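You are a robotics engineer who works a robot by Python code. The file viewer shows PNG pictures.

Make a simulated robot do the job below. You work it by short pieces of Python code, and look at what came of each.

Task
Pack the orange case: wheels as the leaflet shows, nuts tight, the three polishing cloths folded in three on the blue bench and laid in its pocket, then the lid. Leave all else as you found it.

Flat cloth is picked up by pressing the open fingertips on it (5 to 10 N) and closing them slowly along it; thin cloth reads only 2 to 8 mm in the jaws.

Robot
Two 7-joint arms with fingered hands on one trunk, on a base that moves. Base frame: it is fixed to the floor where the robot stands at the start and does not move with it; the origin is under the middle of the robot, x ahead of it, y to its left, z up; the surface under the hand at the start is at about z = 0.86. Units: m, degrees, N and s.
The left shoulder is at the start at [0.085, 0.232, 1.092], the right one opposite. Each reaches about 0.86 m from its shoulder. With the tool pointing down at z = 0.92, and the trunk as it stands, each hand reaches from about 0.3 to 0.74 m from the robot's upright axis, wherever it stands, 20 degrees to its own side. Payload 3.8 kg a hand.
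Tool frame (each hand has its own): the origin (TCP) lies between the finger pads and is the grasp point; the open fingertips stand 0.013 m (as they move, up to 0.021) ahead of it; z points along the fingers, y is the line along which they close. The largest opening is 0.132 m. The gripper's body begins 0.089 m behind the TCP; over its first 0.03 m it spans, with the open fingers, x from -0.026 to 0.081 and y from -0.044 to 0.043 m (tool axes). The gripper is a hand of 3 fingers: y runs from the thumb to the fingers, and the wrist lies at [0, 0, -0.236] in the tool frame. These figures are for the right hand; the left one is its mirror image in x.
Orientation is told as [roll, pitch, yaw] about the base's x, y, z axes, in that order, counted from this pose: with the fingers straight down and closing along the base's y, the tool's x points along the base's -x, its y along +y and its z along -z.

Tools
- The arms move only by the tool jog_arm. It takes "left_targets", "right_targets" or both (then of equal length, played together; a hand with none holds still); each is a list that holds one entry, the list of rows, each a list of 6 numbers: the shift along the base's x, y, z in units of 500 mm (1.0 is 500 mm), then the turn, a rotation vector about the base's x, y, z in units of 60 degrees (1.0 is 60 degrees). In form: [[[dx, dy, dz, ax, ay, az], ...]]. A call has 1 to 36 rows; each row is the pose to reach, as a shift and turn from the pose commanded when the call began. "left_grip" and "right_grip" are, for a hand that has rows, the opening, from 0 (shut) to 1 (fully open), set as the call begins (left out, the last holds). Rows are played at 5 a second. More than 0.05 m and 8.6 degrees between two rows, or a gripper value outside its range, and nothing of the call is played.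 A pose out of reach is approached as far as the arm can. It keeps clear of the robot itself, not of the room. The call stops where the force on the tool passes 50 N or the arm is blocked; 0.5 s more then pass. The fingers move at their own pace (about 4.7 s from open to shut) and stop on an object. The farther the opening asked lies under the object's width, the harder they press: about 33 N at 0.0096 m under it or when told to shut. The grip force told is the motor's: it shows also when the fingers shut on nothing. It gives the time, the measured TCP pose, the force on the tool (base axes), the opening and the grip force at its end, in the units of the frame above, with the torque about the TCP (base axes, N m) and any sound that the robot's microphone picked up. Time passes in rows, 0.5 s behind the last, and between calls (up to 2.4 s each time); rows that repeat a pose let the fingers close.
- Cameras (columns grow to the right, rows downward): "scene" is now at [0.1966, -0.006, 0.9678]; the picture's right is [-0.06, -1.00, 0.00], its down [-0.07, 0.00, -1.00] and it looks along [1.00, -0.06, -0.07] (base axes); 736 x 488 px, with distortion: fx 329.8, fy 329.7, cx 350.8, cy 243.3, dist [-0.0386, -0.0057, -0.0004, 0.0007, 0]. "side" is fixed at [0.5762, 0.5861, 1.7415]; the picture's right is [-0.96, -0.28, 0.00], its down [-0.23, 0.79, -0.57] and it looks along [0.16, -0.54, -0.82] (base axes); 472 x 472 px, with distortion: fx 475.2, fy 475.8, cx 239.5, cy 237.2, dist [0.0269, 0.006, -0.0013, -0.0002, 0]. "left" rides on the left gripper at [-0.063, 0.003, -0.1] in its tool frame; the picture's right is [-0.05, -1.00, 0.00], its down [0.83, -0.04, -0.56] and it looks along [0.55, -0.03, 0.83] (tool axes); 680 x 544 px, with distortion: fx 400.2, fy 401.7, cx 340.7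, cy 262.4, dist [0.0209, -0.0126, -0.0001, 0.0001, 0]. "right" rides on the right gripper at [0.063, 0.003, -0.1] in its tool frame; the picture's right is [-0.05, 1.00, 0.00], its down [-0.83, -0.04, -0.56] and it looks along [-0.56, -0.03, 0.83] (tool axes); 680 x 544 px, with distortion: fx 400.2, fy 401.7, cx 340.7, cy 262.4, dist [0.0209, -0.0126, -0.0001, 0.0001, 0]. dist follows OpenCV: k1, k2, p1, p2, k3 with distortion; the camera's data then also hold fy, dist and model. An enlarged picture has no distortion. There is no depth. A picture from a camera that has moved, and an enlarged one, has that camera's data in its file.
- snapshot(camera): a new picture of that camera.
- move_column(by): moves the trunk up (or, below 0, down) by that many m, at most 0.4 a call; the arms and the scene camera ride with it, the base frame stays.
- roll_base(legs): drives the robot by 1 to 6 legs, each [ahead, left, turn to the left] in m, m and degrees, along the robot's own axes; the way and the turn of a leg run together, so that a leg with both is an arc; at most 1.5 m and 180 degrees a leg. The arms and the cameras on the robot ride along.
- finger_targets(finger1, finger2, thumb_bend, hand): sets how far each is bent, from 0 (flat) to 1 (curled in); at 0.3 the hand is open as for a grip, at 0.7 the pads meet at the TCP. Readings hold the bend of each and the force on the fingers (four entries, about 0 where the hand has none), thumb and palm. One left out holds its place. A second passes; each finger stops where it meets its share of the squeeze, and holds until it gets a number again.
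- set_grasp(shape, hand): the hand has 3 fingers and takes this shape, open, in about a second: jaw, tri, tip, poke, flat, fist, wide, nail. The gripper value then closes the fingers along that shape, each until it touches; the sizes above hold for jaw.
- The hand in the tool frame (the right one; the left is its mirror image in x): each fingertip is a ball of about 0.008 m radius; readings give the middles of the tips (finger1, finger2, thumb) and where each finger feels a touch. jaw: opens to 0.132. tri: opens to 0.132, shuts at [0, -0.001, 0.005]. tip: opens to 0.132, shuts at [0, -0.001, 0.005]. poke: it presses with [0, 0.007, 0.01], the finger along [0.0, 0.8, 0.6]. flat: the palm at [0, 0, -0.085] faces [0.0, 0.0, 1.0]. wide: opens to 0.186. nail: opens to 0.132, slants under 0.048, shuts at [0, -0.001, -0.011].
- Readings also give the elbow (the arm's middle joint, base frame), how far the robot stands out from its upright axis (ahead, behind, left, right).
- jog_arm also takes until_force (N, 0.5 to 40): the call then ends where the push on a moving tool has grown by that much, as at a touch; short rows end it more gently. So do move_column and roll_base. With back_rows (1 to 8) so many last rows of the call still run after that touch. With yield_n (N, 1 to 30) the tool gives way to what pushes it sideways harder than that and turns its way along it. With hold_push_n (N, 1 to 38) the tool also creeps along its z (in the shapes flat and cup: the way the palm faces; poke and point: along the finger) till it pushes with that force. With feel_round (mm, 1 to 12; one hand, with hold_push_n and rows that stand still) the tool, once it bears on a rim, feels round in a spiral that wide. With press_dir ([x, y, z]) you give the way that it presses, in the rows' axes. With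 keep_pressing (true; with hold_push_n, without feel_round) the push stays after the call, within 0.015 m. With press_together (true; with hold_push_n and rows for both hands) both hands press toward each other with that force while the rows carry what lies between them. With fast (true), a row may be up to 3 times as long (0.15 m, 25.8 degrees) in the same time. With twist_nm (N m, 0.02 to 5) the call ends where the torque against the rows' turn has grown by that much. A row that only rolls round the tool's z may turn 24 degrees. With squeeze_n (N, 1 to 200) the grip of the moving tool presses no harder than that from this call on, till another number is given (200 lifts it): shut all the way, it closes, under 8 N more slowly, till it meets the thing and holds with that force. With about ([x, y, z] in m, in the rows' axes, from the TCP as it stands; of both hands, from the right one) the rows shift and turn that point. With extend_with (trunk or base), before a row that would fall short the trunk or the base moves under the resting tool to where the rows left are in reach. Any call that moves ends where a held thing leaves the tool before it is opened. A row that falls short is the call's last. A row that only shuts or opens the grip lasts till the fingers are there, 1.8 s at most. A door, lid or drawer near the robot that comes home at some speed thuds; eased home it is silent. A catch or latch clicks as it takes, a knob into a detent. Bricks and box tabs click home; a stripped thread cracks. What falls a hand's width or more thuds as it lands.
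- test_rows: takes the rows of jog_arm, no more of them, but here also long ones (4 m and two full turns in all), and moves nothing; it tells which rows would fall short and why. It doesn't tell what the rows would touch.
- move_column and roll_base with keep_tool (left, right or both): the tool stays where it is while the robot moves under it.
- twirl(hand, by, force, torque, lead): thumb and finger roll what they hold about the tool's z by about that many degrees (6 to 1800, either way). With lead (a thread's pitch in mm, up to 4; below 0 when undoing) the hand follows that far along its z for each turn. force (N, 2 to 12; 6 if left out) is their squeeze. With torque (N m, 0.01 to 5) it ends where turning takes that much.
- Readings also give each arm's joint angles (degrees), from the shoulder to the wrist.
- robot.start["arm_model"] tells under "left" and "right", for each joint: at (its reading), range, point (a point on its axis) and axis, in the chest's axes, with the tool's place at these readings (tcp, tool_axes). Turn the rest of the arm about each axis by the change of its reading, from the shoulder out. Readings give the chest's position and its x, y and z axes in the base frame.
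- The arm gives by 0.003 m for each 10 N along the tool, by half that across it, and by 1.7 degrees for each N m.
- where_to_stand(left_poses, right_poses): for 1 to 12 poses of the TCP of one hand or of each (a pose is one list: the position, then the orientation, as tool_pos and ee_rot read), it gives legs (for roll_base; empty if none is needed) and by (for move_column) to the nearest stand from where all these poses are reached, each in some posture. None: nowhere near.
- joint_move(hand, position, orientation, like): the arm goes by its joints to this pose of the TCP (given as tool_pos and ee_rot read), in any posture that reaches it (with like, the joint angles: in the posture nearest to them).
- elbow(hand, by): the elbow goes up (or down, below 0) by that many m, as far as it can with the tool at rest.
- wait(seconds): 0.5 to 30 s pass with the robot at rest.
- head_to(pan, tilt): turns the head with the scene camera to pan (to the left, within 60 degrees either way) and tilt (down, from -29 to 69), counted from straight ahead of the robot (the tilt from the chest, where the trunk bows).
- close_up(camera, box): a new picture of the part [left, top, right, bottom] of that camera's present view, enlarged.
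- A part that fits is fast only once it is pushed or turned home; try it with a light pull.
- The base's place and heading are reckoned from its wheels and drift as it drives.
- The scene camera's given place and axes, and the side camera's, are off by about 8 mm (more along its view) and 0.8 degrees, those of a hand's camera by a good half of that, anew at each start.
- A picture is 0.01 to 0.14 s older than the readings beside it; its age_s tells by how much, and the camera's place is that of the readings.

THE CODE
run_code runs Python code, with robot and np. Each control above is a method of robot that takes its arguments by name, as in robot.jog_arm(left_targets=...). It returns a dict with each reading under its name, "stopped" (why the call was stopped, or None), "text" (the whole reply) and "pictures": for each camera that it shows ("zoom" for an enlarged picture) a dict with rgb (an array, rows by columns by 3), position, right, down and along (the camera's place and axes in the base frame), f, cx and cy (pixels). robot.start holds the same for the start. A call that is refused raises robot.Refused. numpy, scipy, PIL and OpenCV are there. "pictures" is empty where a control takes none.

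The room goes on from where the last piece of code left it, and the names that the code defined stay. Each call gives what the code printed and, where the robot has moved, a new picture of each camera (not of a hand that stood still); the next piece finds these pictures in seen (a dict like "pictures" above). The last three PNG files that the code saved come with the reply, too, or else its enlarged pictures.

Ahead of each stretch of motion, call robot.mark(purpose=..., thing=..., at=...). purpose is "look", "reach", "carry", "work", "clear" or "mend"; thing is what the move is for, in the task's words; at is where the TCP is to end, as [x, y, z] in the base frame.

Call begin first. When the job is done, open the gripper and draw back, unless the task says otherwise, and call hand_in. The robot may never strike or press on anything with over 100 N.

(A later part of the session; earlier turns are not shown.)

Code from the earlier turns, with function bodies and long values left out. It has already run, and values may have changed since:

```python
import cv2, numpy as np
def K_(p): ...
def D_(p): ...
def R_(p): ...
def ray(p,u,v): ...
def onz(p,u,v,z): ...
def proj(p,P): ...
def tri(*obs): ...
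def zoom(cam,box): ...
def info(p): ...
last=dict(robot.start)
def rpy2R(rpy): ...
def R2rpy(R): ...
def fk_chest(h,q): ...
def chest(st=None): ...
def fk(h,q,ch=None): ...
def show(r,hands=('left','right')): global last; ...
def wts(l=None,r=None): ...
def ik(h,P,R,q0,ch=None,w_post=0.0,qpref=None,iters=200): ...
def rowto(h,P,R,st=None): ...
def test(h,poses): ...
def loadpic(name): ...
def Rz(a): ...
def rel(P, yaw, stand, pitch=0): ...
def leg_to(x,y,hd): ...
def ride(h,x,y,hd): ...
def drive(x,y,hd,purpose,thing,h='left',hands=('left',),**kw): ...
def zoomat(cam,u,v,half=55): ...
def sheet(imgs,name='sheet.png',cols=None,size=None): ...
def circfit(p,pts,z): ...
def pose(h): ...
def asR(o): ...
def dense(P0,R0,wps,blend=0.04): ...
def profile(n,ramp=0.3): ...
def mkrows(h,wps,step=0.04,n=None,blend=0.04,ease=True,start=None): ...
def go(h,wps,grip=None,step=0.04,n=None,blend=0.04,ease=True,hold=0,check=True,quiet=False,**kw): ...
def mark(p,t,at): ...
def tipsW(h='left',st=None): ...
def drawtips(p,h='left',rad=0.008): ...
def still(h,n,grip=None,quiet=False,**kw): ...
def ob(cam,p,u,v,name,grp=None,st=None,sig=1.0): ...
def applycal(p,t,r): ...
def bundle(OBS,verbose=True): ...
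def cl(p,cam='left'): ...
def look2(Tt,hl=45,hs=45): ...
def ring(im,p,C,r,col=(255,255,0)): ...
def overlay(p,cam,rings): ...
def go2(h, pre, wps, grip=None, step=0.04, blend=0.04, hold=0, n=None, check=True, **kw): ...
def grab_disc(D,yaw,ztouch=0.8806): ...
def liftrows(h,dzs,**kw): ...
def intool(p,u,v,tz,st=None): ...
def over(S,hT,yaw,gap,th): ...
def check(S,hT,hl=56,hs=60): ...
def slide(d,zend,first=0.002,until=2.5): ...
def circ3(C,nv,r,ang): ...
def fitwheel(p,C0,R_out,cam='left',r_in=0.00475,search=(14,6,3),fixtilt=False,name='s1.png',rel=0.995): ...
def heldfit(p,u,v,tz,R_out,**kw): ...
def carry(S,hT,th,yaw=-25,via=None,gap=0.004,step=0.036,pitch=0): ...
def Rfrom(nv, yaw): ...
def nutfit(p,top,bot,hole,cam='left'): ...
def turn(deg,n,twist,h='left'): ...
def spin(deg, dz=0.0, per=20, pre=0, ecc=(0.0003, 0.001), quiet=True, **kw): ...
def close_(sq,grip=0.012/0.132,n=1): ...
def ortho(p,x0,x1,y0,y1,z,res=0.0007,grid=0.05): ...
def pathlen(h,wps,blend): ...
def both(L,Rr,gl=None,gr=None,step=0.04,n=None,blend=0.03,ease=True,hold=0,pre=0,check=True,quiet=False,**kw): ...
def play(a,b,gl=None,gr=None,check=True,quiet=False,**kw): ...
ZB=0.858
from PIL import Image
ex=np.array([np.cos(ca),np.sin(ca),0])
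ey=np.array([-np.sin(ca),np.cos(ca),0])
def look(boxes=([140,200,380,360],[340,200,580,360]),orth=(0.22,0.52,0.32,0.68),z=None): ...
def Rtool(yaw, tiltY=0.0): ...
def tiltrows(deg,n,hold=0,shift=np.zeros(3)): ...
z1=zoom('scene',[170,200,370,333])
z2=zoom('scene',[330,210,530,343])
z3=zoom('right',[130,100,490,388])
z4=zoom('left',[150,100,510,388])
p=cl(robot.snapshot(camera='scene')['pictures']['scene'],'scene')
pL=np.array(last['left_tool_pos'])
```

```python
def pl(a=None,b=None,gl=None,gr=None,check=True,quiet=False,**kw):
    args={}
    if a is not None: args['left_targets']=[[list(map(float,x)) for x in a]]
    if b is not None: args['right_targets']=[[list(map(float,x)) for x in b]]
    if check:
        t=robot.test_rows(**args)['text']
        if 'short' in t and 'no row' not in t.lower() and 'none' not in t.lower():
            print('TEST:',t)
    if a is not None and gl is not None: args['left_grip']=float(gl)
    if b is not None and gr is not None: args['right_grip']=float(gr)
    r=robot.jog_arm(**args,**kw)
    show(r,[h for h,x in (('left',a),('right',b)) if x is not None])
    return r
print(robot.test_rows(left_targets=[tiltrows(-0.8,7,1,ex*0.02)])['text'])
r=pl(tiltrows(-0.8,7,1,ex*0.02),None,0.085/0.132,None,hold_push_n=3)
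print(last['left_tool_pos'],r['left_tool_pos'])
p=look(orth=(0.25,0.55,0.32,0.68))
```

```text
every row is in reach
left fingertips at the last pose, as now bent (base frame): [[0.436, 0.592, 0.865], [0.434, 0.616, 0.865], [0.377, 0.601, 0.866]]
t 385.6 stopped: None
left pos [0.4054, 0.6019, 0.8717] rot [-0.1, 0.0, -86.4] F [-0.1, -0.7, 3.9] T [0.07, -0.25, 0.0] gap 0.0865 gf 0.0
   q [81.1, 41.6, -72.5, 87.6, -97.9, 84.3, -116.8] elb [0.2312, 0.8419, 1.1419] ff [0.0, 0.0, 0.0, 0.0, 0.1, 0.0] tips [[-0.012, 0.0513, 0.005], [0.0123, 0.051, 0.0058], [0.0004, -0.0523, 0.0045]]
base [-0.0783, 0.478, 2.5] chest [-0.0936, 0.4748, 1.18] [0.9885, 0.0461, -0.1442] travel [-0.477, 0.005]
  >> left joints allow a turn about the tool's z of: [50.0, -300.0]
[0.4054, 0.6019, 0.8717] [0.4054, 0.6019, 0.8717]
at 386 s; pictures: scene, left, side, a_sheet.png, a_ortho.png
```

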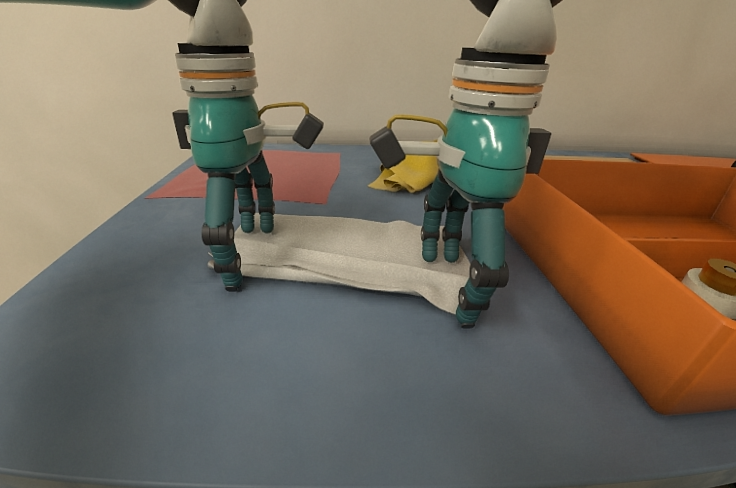

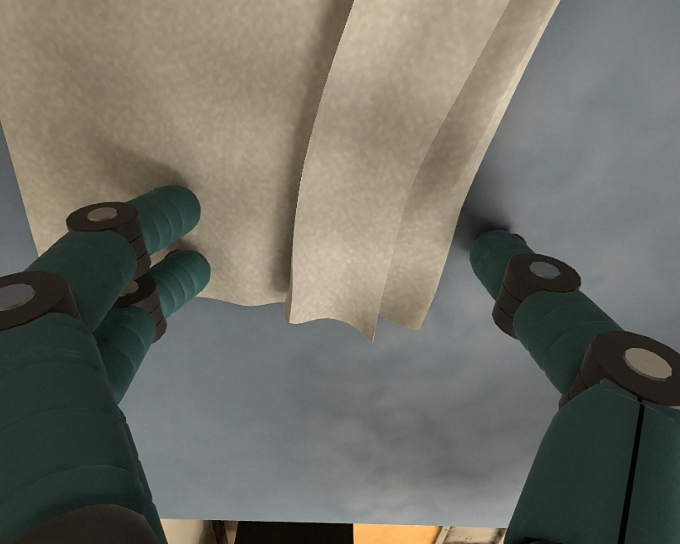

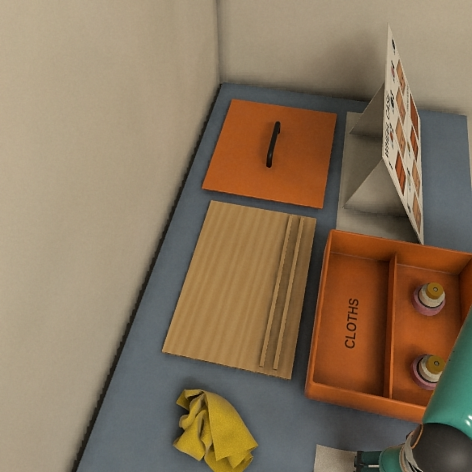

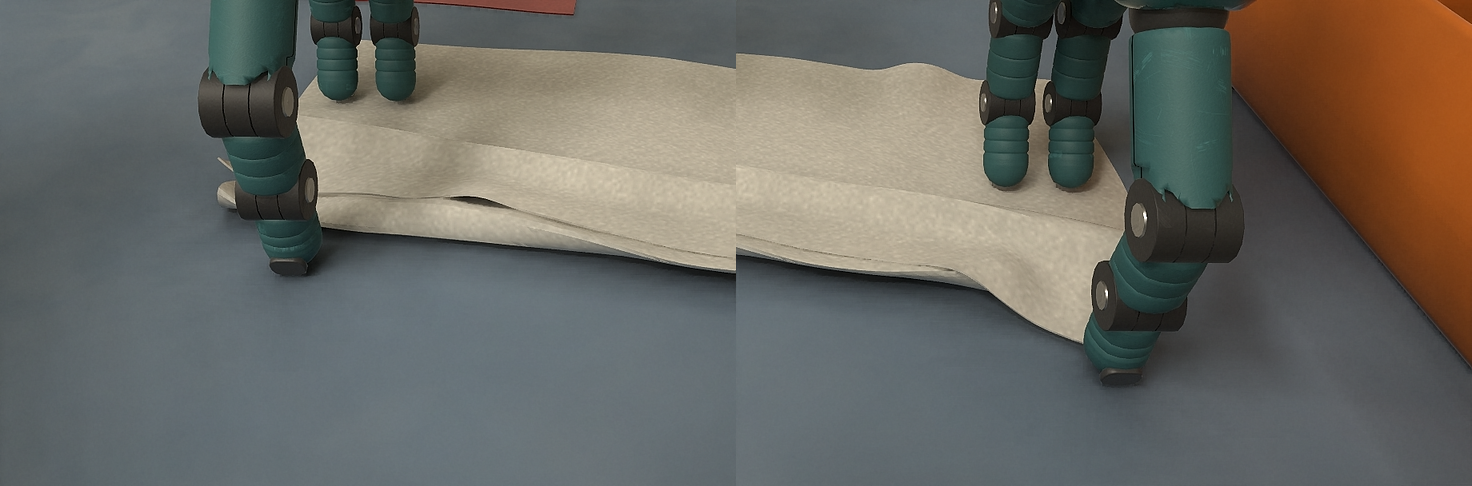

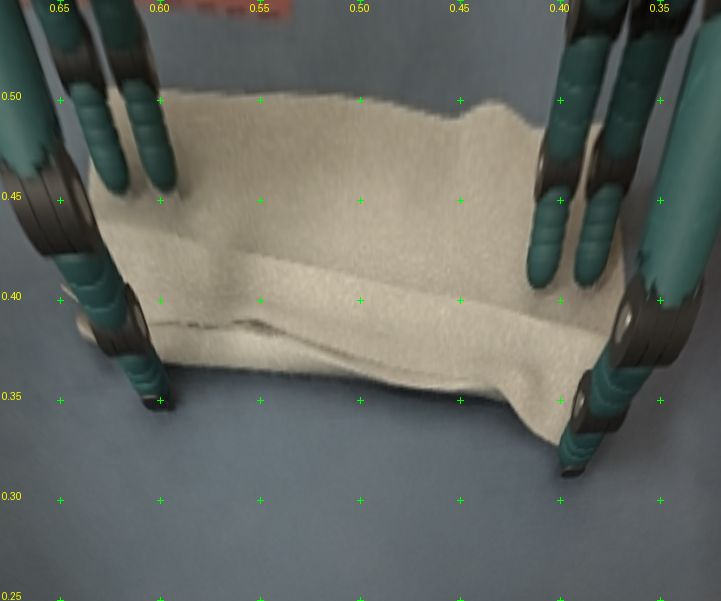

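```python
mark('mend','beige polishing cloth: take the far edge to shake the fold out',[0.472,0.603,0.885])
rows=[[*(np.array([a,0,b])/0.5),0,0,0] for a,b in [(0,0.006),(0,0.016),(0.002,0.026),(0.006,0.032)]]
r=pl(rows,rows,None,0.032/0.132,quiet=True)
r=robot.set_grasp(shape='jaw',hand='left'); show(r,['left'])
S=cl(robot.snapshot(camera='scene')['pictures']['scene'],'scene'); Lc=cl(robot.snapshot(camera='left')['pictures']['left'],'left'); Rc=cl(robot.snapshot(camera='right')['pictures']['right'],'right')
a=ortho(Lc,0.32,0.55,0.45,0.68,ZB+0.001,0.0004); b=ortho(Rc,0.32,0.55,0.32,0.55,ZB+0.001,0.0004); c=ortho(S,0.28,0.55,0.32,0.68,ZB+0.001,0.0004)
sheet([a,b],'a_sheet.png'); Image.fromarray(c).save('a_ortho.png')
```

```text
t 387.0 stopped: None
left pos [0.4113, 0.602, 0.9023] rot [-0.2, 0.0, -86.4] F [-0.5, -0.5, 0.4] T [0.09, -0.09, 0.01] gap 0.0855 gf 0.0
   q [83.7, 42.3, -71.1, 87.3, -95.5, 87.0, -117.4] elb [0.234, 0.8419, 1.1583] ff [0.1, 0.1, 0.1, 0.0, 0.0, 0.0] tips [[-0.0117, 0.0502, 0.0062], [0.0118, 0.0494, 0.0062], [0.0004, -0.0523, 0.0045]]
right pos [0.3717, 0.3973, 0.8991] rot [-0.4, 0.1, -86.2] F [0.1, 0.0, 0.4] T [-0.02, 0.02, -0.03] gap 0.0295 gf 0.1
   q [91.2, 47.4, -83.9, 99.8, 90.5, -77.6, 69.9] elb [0.264, 0.126, 1.1999] ff [0.1, 0.0, 0.0, 0.0, 0.0, 0.0] tips [[0.0123, 0.0213, 0.0042], [-0.012, 0.0208, 0.0041], [0.0002, -0.0194, 0.0026]]
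base [-0.0783, 0.478, 2.5] chest [-0.0931, 0.4748, 1.1799] [0.9884, 0.046, -0.1449] travel [-0.477, 0.005]
  >> left joints allow a turn about the tool's z of: [50.0, -290.0]
  >> right joints allow a turn about the tool's z of: [100.0, -240.0]
t 387.9 stopped: None
left pos [0.4111, 0.602, 0.9019] rot [-0.2, 0.1, -86.4] F [-0.5, -0.4, 0.3] T [0.07, -0.09, 0.01] gap 0.131 gf 0.0
   q [83.7, 42.3, -71.1, 87.3, -95.5, 87.0, -117.3] elb [0.234, 0.8419, 1.1583] ff [0.0, 0.0, 0.0, 0.1, 0.1, 0.0] tips [[-0.0116, 0.0742, 0.0046], [0.0114, 0.0736, 0.0049], [0.0, -0.0728, 0.0041]]
base [-0.0783, 0.478, 2.5] chest [-0.0931, 0.4749, 1.1799] [0.9884, 0.046, -0.1448] travel [-0.477, 0.005]
at 388 s; pictures: scene, right, left, side, a_sheet.png, a_ortho.png
```

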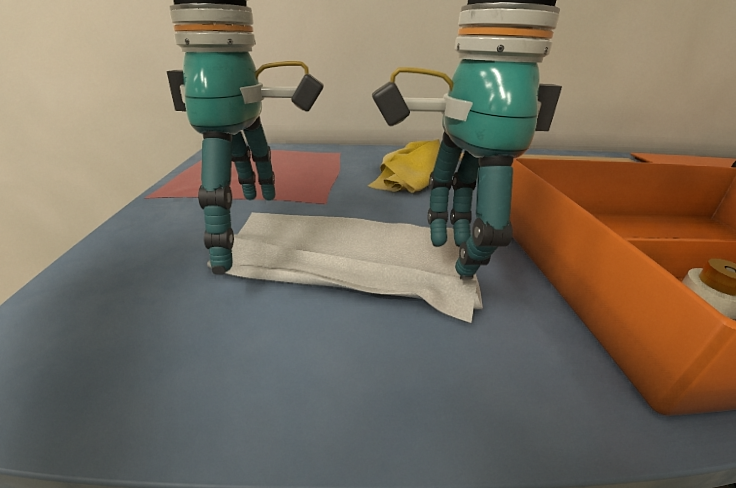

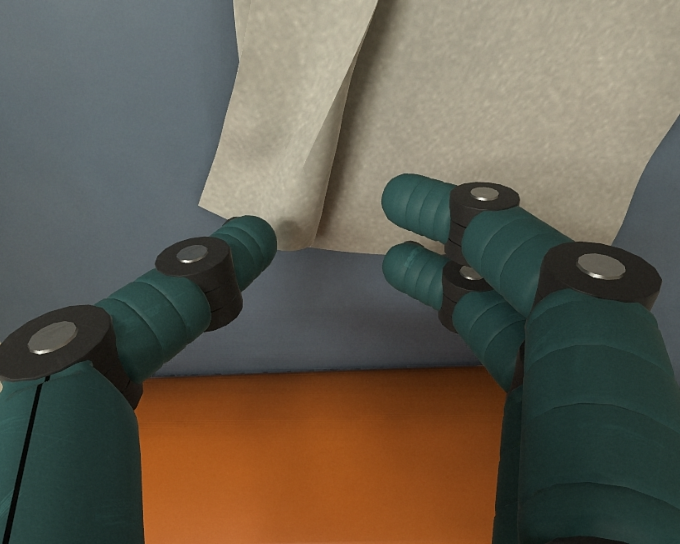

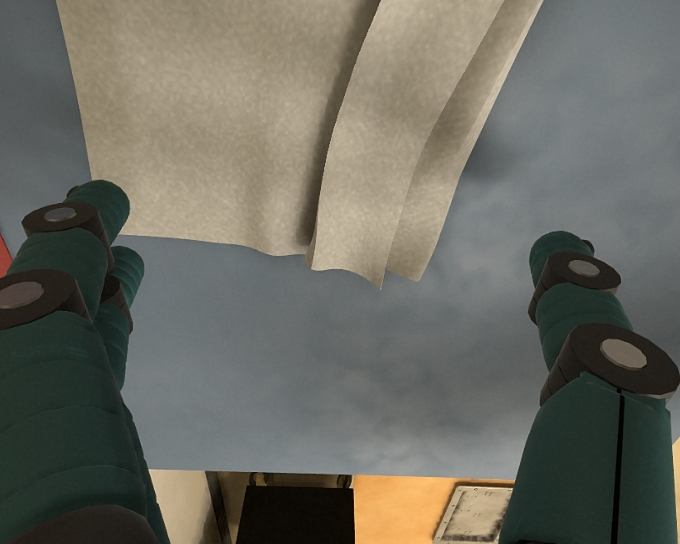

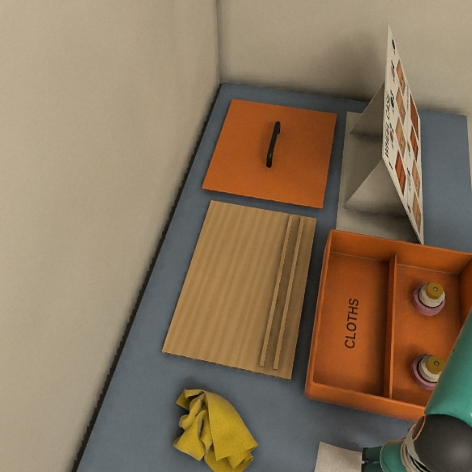

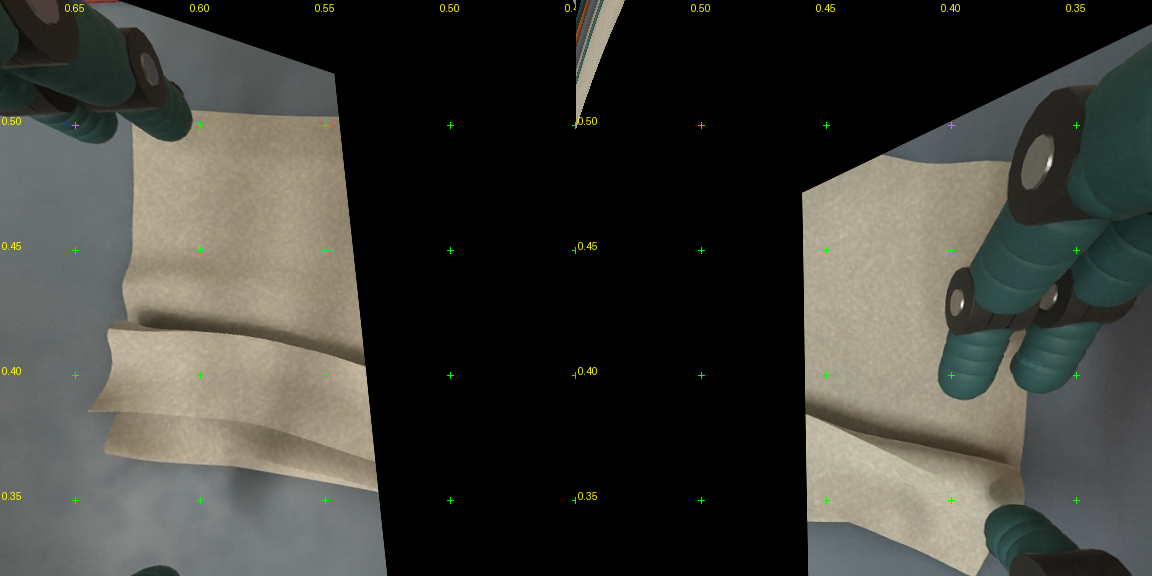

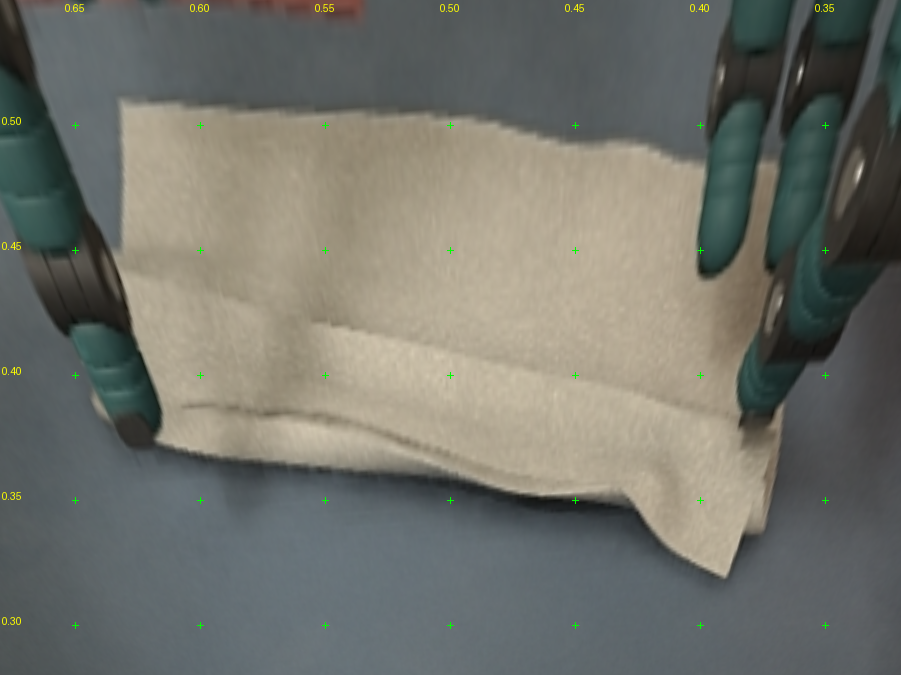

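```python
def Rtool(yaw,tilt=0.0):
    # tilt>0: fingers lower than thumb (turn about the tool's own x)
    return rpy2R([-tilt,0,yaw])
print(R2rpy(Rtool(-95,1.3)), (Rtool(-95,1.3)@np.array([0,1,0])))
tL=np.array([0.473,0.602,0.879]); tR=np.array([0.452,0.398,0.877])
mark('mend','beige polishing cloth: take the far edge to shake the fold out',tL-[0,0,0.007])
r=both([(tL+[-0.012,0,0.022],Rtool(-93,1.0)),(tL,Rtool(-95,1.3))],[(tR+[-0.016,0,0.022],Rtool(-93,0.5)),(tR,Rtool(-95,0.6))],gl=0.032/0.132,gr=0.032/0.132,n=13,blend=0.012)
rows=[[0,0,-d/0.5,0,0,0] for d in (0.004,0.006,0.006,0.006,0.006)]
r=pl(rows,rows,hold_push_n=6)
```

```text
[ -1.3   0.  -95. ] [ 0.9959 -0.0871 -0.0227]
t 390.9 stopped: None
left pos [0.4725, 0.6024, 0.8794] rot [-1.2, 0.0, -94.7] F [-0.3, -0.3, 0.5] T [0.05, -0.06, 0.01] gap 0.032 gf 0.1
   q [85.4, 33.2, -72.4, 64.6, -95.0, 85.3, -139.2] elb [0.2501, 0.7931, 1.148] ff [0.0, 0.0, 0.0, 0.0, 0.0, 0.1] tips [[-0.0116, 0.0234, 0.0054], [0.011, 0.0229, 0.0049], [-0.0001, -0.0242, 0.0038]]
right pos [0.4521, 0.3979, 0.8766] rot [-1.0, -0.1, -94.7] F [0.1, 0.1, 0.1] T [-0.03, 0.01, -0.02] gap 0.0315 gf 0.1
   q [90.3, 38.9, -84.3, 75.8, 92.8, -77.4, 62.3] elb [0.2761, 0.169, 1.1791] ff [0.0, 0.0, 0.0, 0.0, 0.0, 0.0] tips [[0.0123, 0.0244, 0.0051], [-0.0123, 0.0242, 0.0054], [0.0003, -0.0254, 0.0041]]
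base [-0.0783, 0.478, 2.5] chest [-0.0929, 0.4749, 1.1798] [0.9883, 0.046, -0.1457] travel [-0.477, 0.005]
  >> left joints allow a turn about the tool's z of: [30.0, -310.0]
  >> right joints allow a turn about the tool's z of: [110.0, -230.0]
t 392.4 stopped: None
left pos [0.473, 0.6021, 0.8727] rot [-0.8, 0.0, -94.6] F [-0.5, 0.5, 8.5] T [0.08, -0.19, 0.02] gap 0.0325 gf 0.1
   q [84.8, 33.0, -72.7, 64.4, -95.6, 84.3, -139.2] elb [0.249, 0.7919, 1.144] ff [0.1, 0.0, 0.0, 0.1, 0.0, 0.0] tips [[-0.0112, 0.0236, 0.0052], [0.0122, 0.0234, 0.005], [-0.0001, -0.0242, 0.0038]]
right pos [0.4522, 0.3983, 0.8686] rot [-0.4, -0.1, -94.7] F [0.8, -1.1, 8.1] T [-0.06, -0.17, -0.05] gap 0.032 gf 0.0
   q [89.5, 38.5, -84.5, 75.6, 91.8, -76.6, 62.5] elb [0.276, 0.1689, 1.1739] ff [0.0, 0.1, 0.1, 0.1, 0.2, 0.0] tips [[0.0119, 0.0224, 0.0061], [-0.0123, 0.0242, 0.0054], [0.0003, -0.0254, 0.0041]]
base [-0.0783, 0.478, 2.5] chest [-0.094, 0.4748, 1.1798] [0.9884, 0.0461, -0.1447] travel [-0.477, 0.005]
  >> right_touch: [-, -, [0.002, -0.0284, 0.0149]]
  >> left joints allow a turn about the tool's z of: [30.0, -310.0]
  >> right joints allow a turn about the tool's z of: [110.0, -230.0]
at 392 s; pictures: scene, right, left, side
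```

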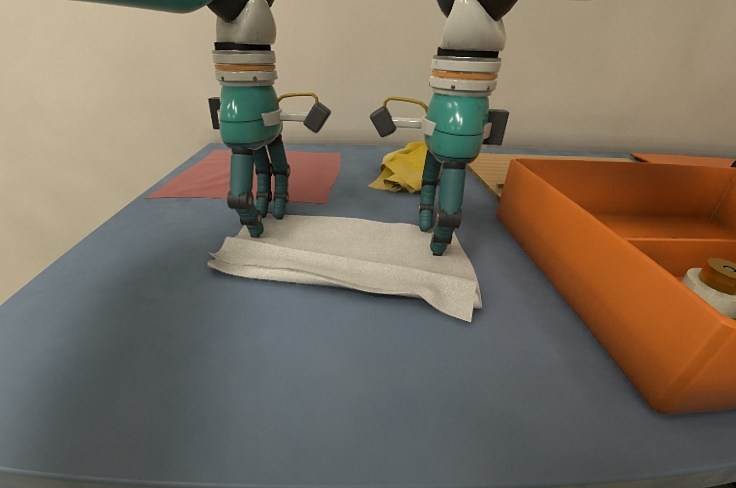

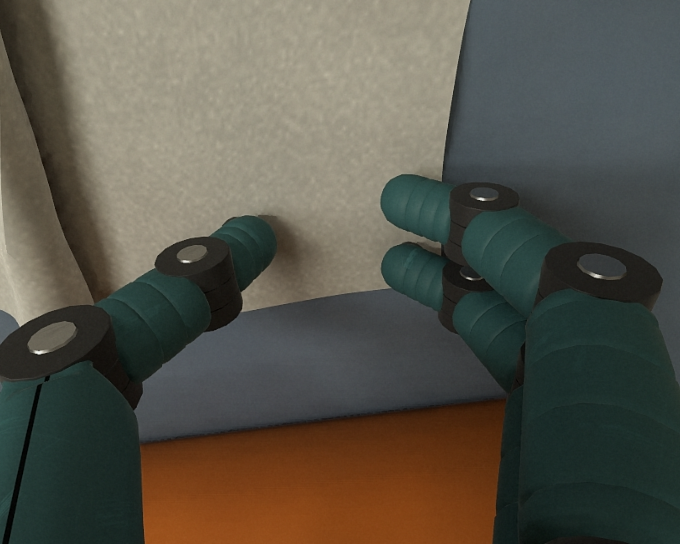

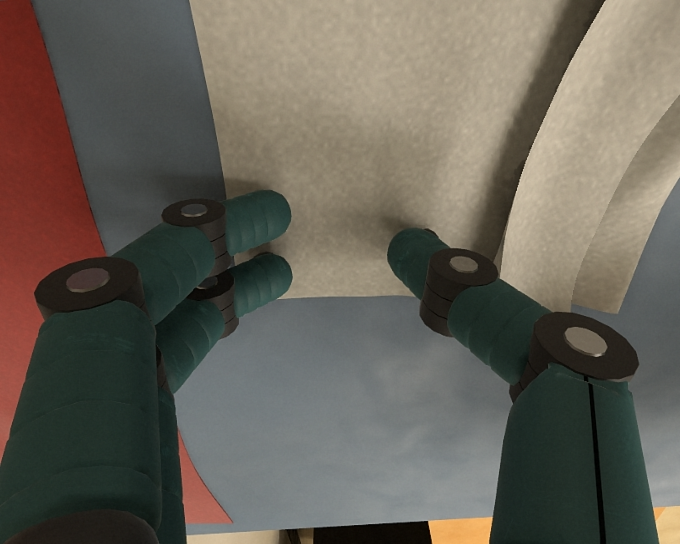

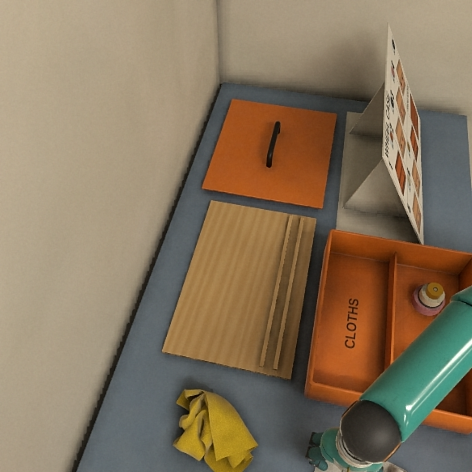

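```python
r=pl(tiltrows(-0.7,2,12,-ey*0.001),tiltrows(-0.9,2,12,ey*0.001),0,0,hold_push_n=7,squeeze_n=7)
z1=zoom('scene',[190,170,370,290]); z2=zoom('scene',[340,180,520,300])
sheet([z['rgb'] for z in (z1,z2)],'a_sheet.png',cols=2)
```

```text
t 395.3 stopped: None
left pos [0.4722, 0.6008, 0.8719] rot [-0.6, -0.1, -95.1] F [-0.2, -0.2, 6.6] T [0.09, -0.04, 0.0] gap 0.0 gf 7.4
   q [84.7, 32.9, -72.8, 64.7, -95.7, 84.1, -139.3] elb [0.249, 0.7919, 1.144] ff [0.1, 0.0, 0.0, 0.0, 0.0, 0.0] tips [[-0.0115, 0.0022, 0.0034], [0.0123, 0.0028, 0.0054], [0.0006, -0.0017, 0.0025]]
right pos [0.4522, 0.3995, 0.8697] rot [0.4, 0.3, -94.8] F [-0.2, 0.7, 5.8] T [0.01, 0.01, -0.04] gap 0.0 gf 6.6
   q [89.5, 38.9, -84.4, 76.8, 91.0, -75.9, 63.5] elb [0.2758, 0.1672, 1.175] ff [0.0, 0.0, 0.0, 0.0, 0.1, 0.0] tips [[0.0126, 0.0065, 0.0055], [-0.012, 0.0062, 0.0056], [-0.0008, -0.0073, 0.0045]]
base [-0.0783, 0.478, 2.5] chest [-0.094, 0.4749, 1.1799] [0.9885, 0.0461, -0.144] travel [-0.477, 0.005]
  >> left joints allow a turn about the tool's z of: [30.0, -310.0]
  >> right joints allow a turn about the tool's z of: [110.0, -230.0]
at 395 s; pictures: scene, right, left, side, a_sheet.png
```

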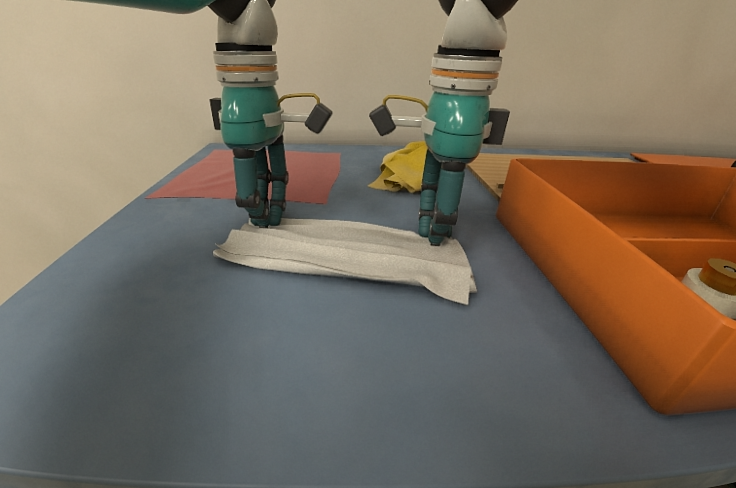

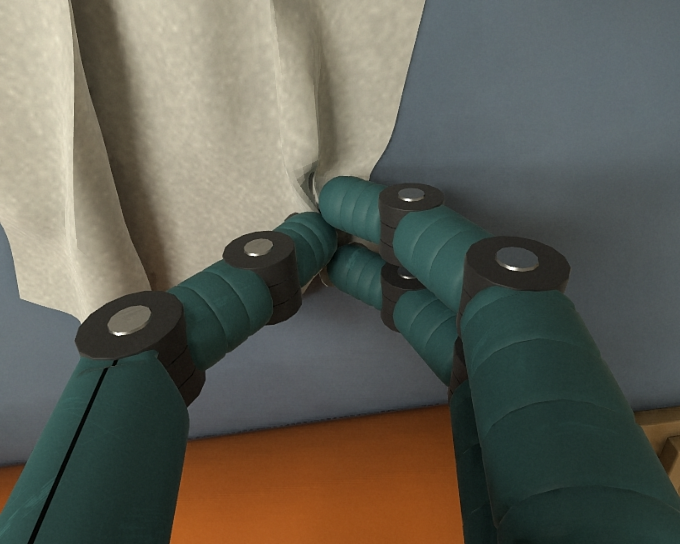

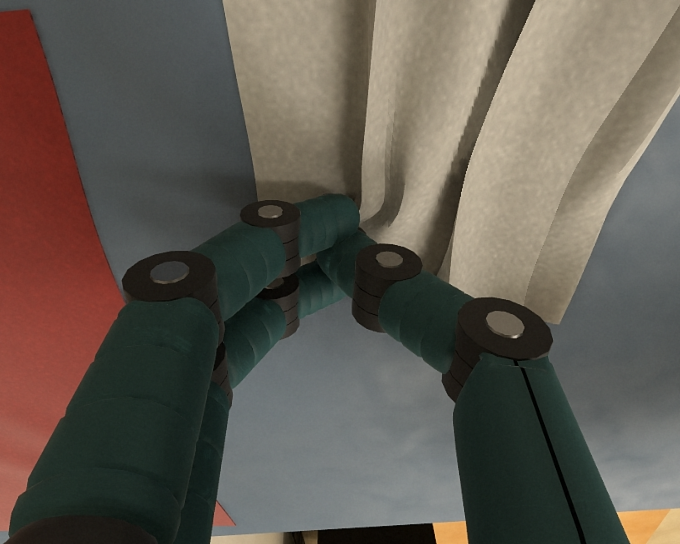

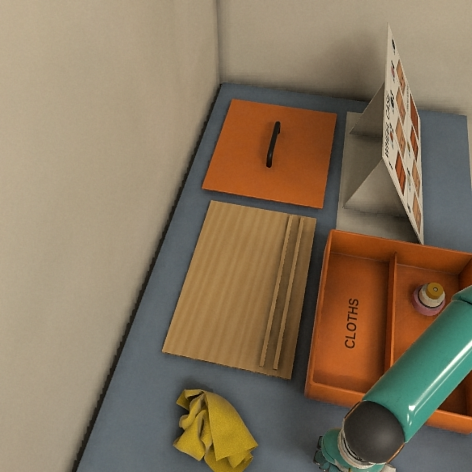

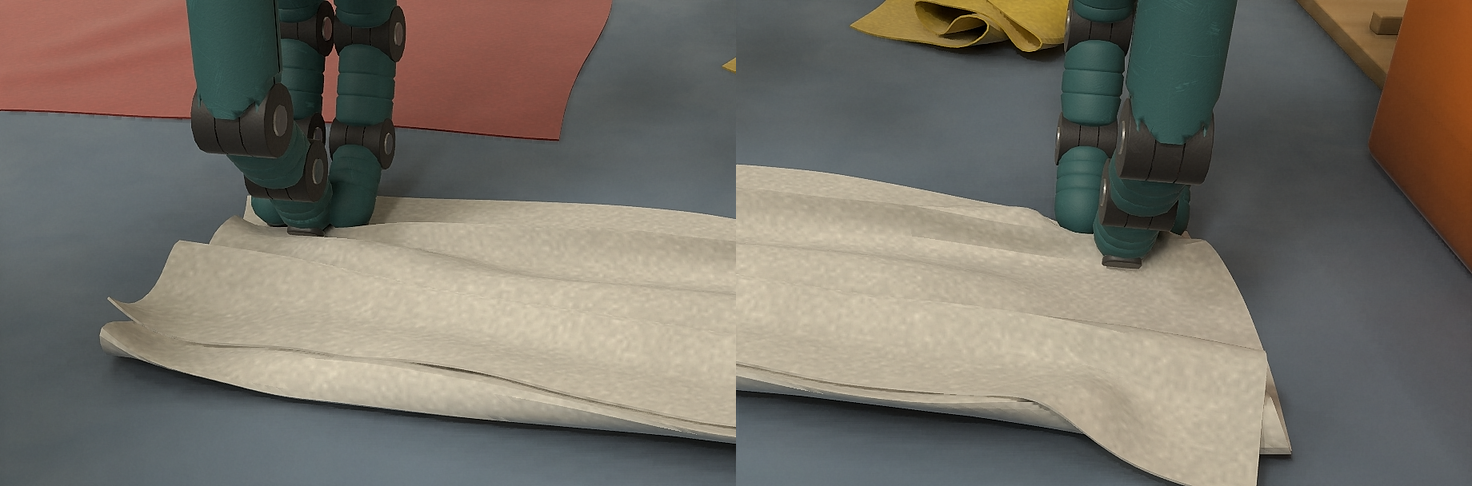

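```python
z3=zoom('right',[240,130,420,274]); z4=zoom('left',[260,140,440,284]); z1=zoom('scene',[225,195,315,255]); z2=zoom('side',[300,420,380,472])
sheet([z['rgb'] for z in (z4,z3,z1,z2)],'a_sheet.png',cols=2)
```

```text
at 395 s; pictures: a_sheet.png
```

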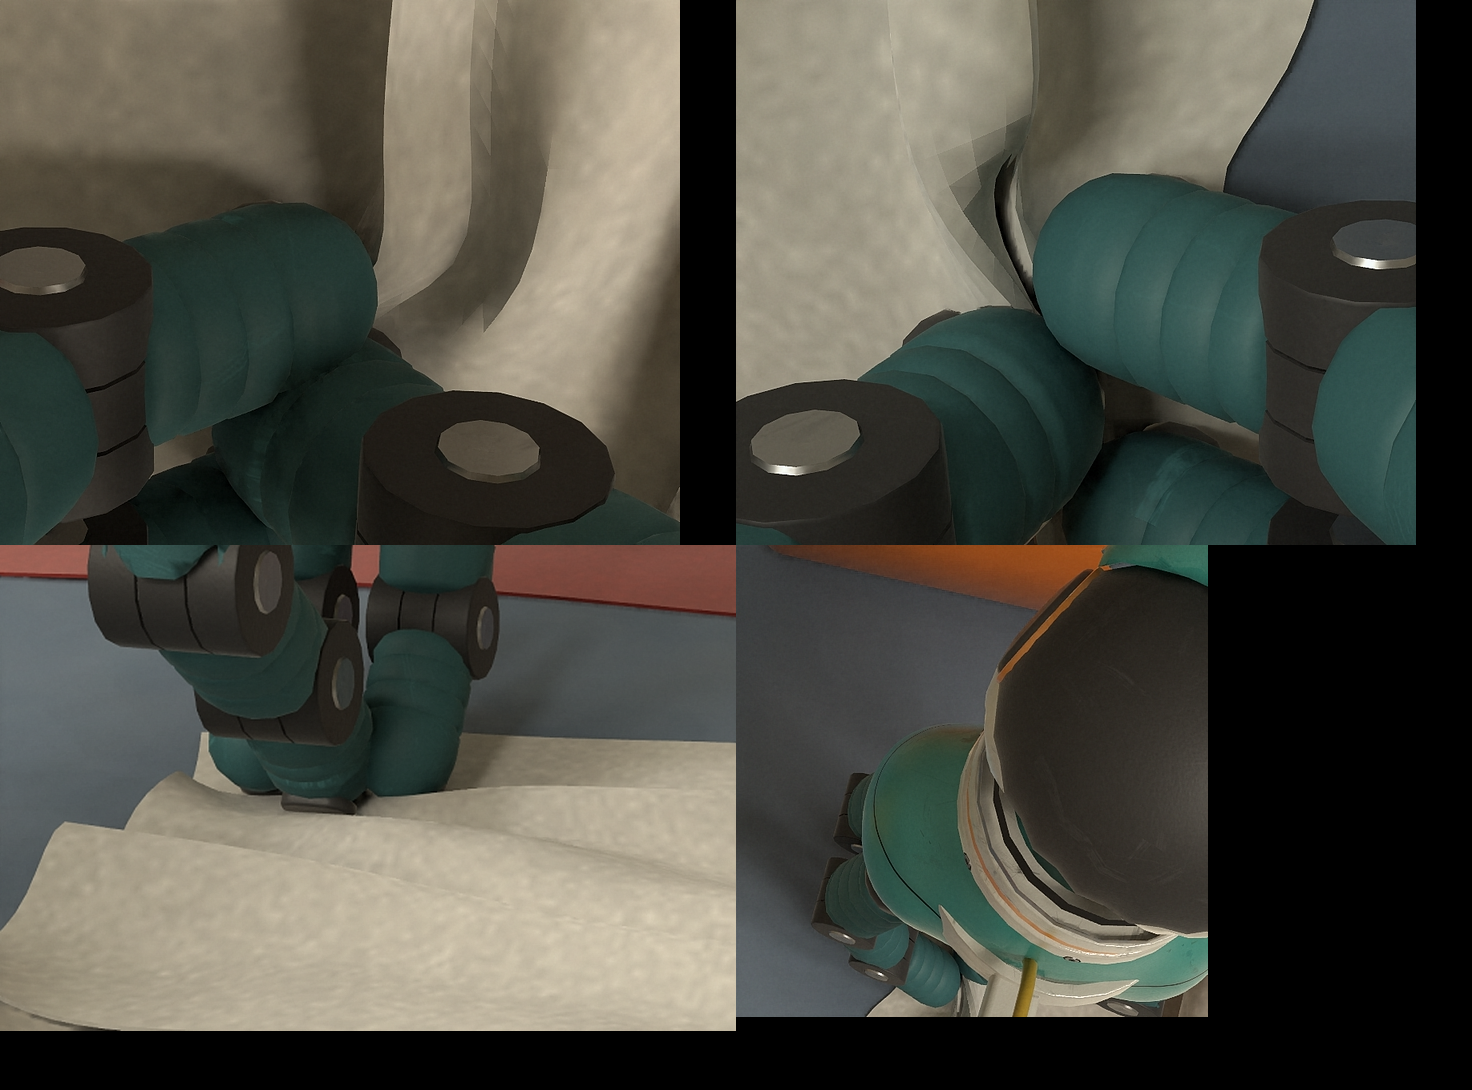

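```python
mark('mend','beige polishing cloth: lift it by the far edge so that it hangs out',[0.40,0.60,1.11])
offs=[(0,0),(0,0),(0,0.005),(-0.001,0.013),(-0.003,0.022),(-0.006,0.03)]
rows=[[*(np.array([a,0,b])/0.5),0,0,0] for a,b in offs]
r=pl(rows,rows,0,0,squeeze_n=20)
z1=zoom('scene',[190,150,370,270]); z2=zoom('scene',[340,160,520,280])
sheet([z['rgb'] for z in (z1,z2)],'a_sheet.png',cols=2)
```

```text
t 397.4 stopped: None
left pos [0.4664, 0.6017, 0.8993] rot [-0.6, 0.0, -95.1] F [0.0, -0.4, 0.4] T [0.07, -0.02, 0.01] gap 0.0 gf 3.0
   q [86.5, 35.4, -71.8, 68.9, -94.4, 86.5, -137.1] elb [0.248, 0.802, 1.158] ff [0.0, 0.0, 0.1, 0.1, 0.0, 0.0] tips [[-0.0115, 0.0022, 0.0034], [0.0122, 0.0026, 0.0046], [0.0004, -0.0023, 0.0029]]
right pos [0.4463, 0.3985, 0.8957] rot [0.3, 0.1, -94.8] F [0.1, 0.1, 0.1] T [-0.02, 0.01, -0.02] gap 0.0 gf 19.8
   q [91.4, 41.0, -83.1, 80.1, 92.1, -78.4, 65.1] elb [0.2739, 0.159, 1.1891] ff [0.0, 0.0, 0.0, 0.1, 0.1, 0.0] tips [[0.012, -0.0034, 0.0022], [-0.012, 0.0062, 0.0056], [0.0001, -0.0043, 0.0038]]
base [-0.0783, 0.478, 2.5] chest [-0.093, 0.4751, 1.1799] [0.9883, 0.046, -0.1457] travel [-0.477, 0.005]
  >> left joints allow a turn about the tool's z of: [30.0, -310.0]
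  >> right joints allow a turn about the tool's z of: [110.0, -230.0]
at 397 s; pictures: scene, right, left, side, a_sheet.png
```

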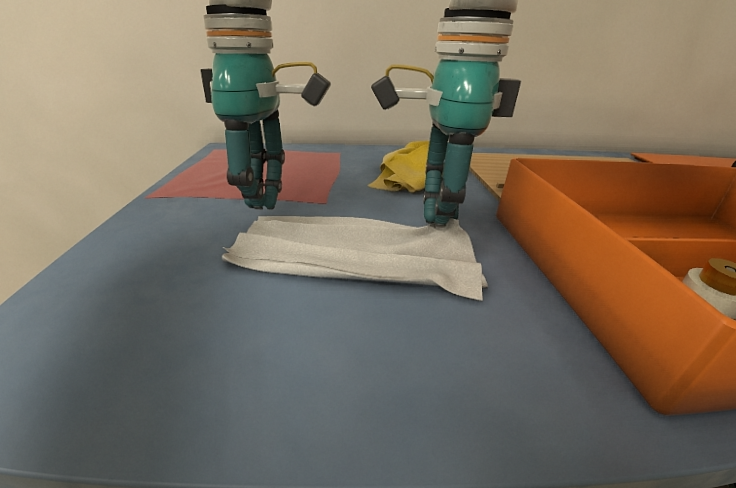

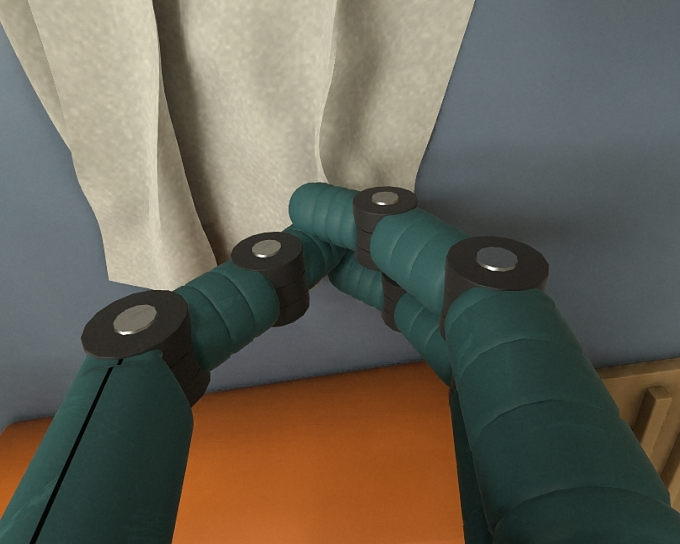

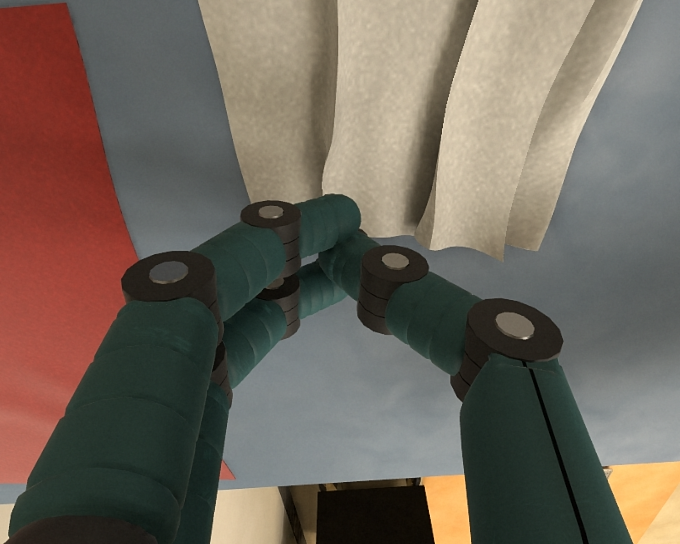

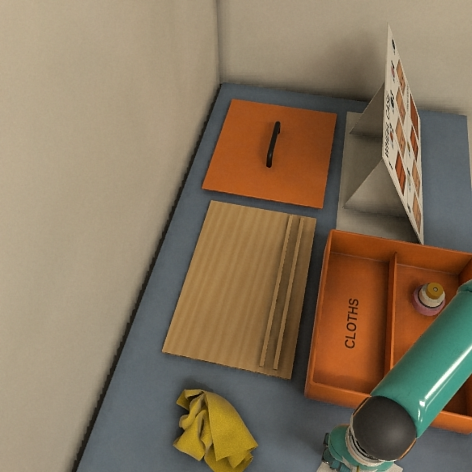

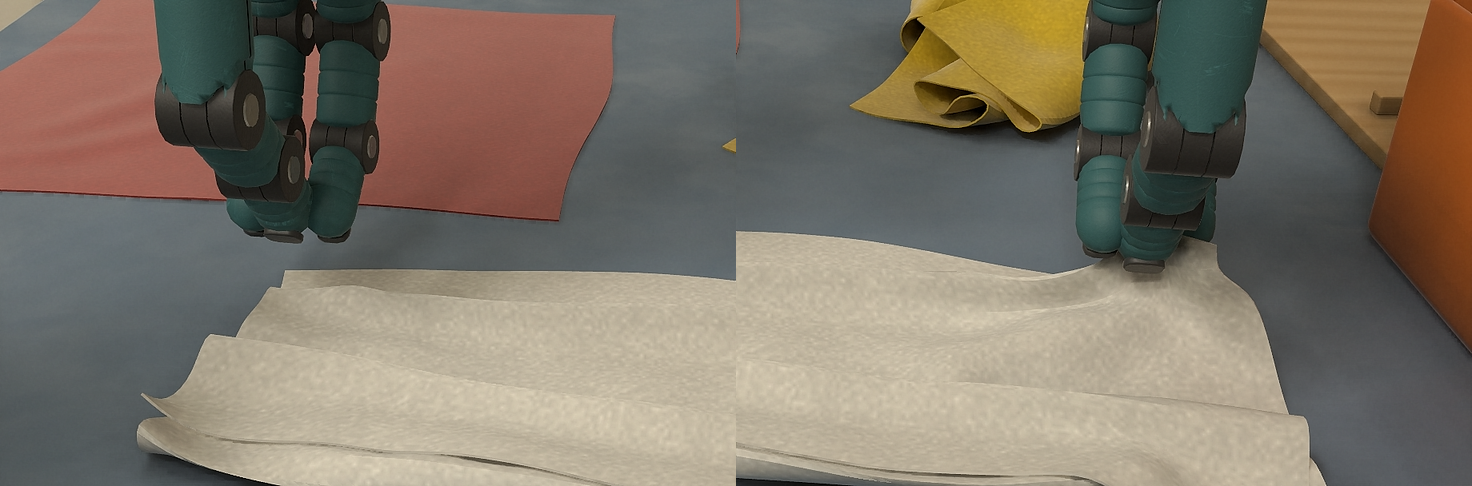

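```python
def cams():
    return [cl(robot.snapshot(camera=c)['pictures'][c],c) for c in ('scene','left','right')]
S,Lc,Rc=cams()
a=ortho(Lc,0.34,0.54,0.48,0.68,ZB+0.002,0.0003); c=ortho(S,0.34,0.54,0.48,0.68,ZB+0.002,0.0003)
sheet([a,c],'a_sheet.png')
print(tri((S,259.7,216),(Lc,250,205)), onz(S,259.7,216,ZB))
print('hem corner',tri((S,223.4,246.3),(Lc,503,260)))
print('apex end',tri((S,241.3,231.8),(Lc,430,250)))
```

```text
(array([0.5009, 0.6114, 0.8548]), [0.0075, 0.0075]) [0.4996 0.6181 0.858 ]
hem corner (array([0.3998, 0.6257, 0.872 ]), [0.0012, 0.0012])
apex end (array([0.4299, 0.6173, 0.8733]), [0.0002, 0.0002])
at 397 s; pictures: a_sheet.png
```

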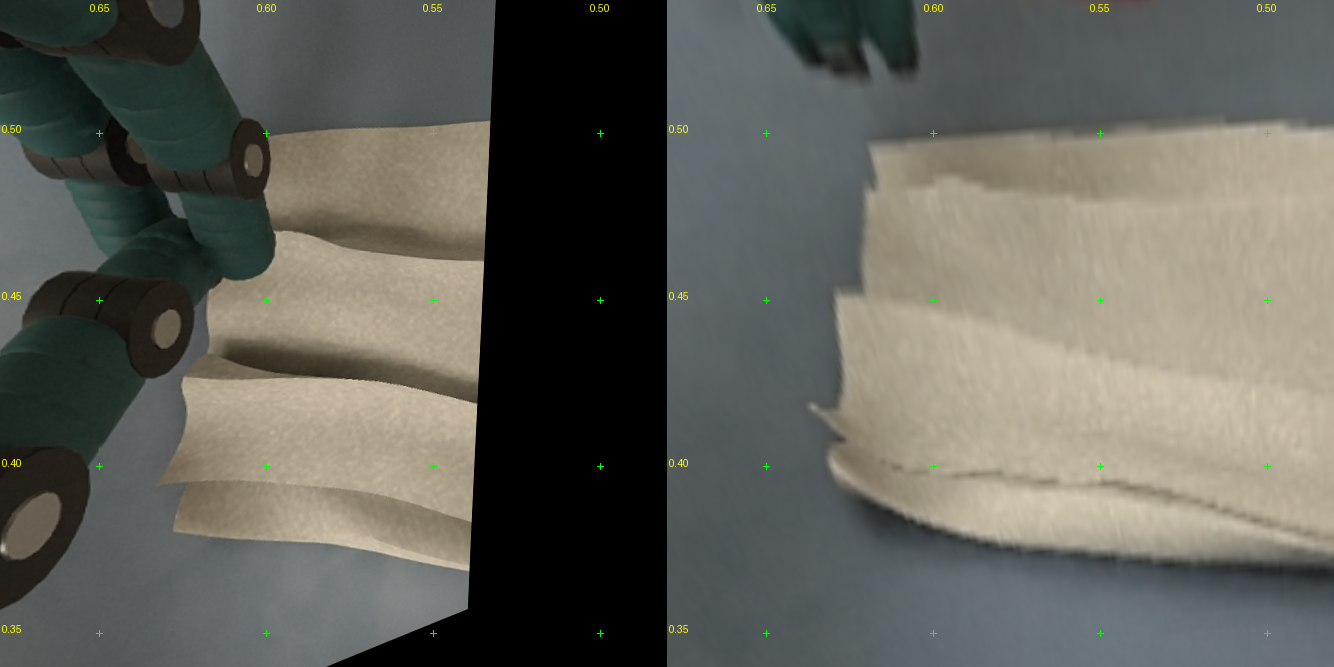

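```python
tL=np.array([0.467,0.592,0.880])
mark('mend','beige polishing cloth: pinch the far left corner again',tL-[0,0,0.008])
r=go('left',[(tL+[0,0.001,0.015],Rtool(-91,1.2)),(tL,Rtool(-89,1.4))],grip=0.033/0.132,n=9,blend=0.01,quiet=True)
rows=[[0,0,-d/0.5,0,0,0] for d in (0.004,0.006,0.006,0.006,0.006)]
r=pl(rows,None,hold_push_n=7)
z4=zoom('left',[200,100,500,340]); z1=zoom('scene',[215,185,335,265])
sheet([z['rgb'] for z in (z4,z1)],'a_sheet.png',cols=2)
```

```text
stopped None [0.468, 0.5917, 0.8795]
t 401.0 stopped: None
left pos [0.468, 0.591, 0.8727] rot [-0.9, -0.1, -88.8] F [0.0, 0.4, 7.4] T [0.09, -0.23, 0.04] gap 0.0338 gf 0.1
   q [85.0, 32.3, -72.8, 65.4, -95.5, 84.4, -131.7] elb [0.25, 0.7889, 1.1439] ff [0.1, 0.1, 0.1, 0.1, 0.0, 0.0] tips [[-0.0127, 0.0239, 0.0046], [0.012, 0.0238, 0.0055], [-0.0005, -0.0255, 0.0043]]
base [-0.0783, 0.478, 2.5] chest [-0.0934, 0.4751, 1.1799] [0.9883, 0.0461, -0.1453] travel [-0.477, 0.005]
  >> left joints allow a turn about the tool's z of: [40.0, -310.0]
at 401 s; pictures: scene, left, side, a_sheet.png
```

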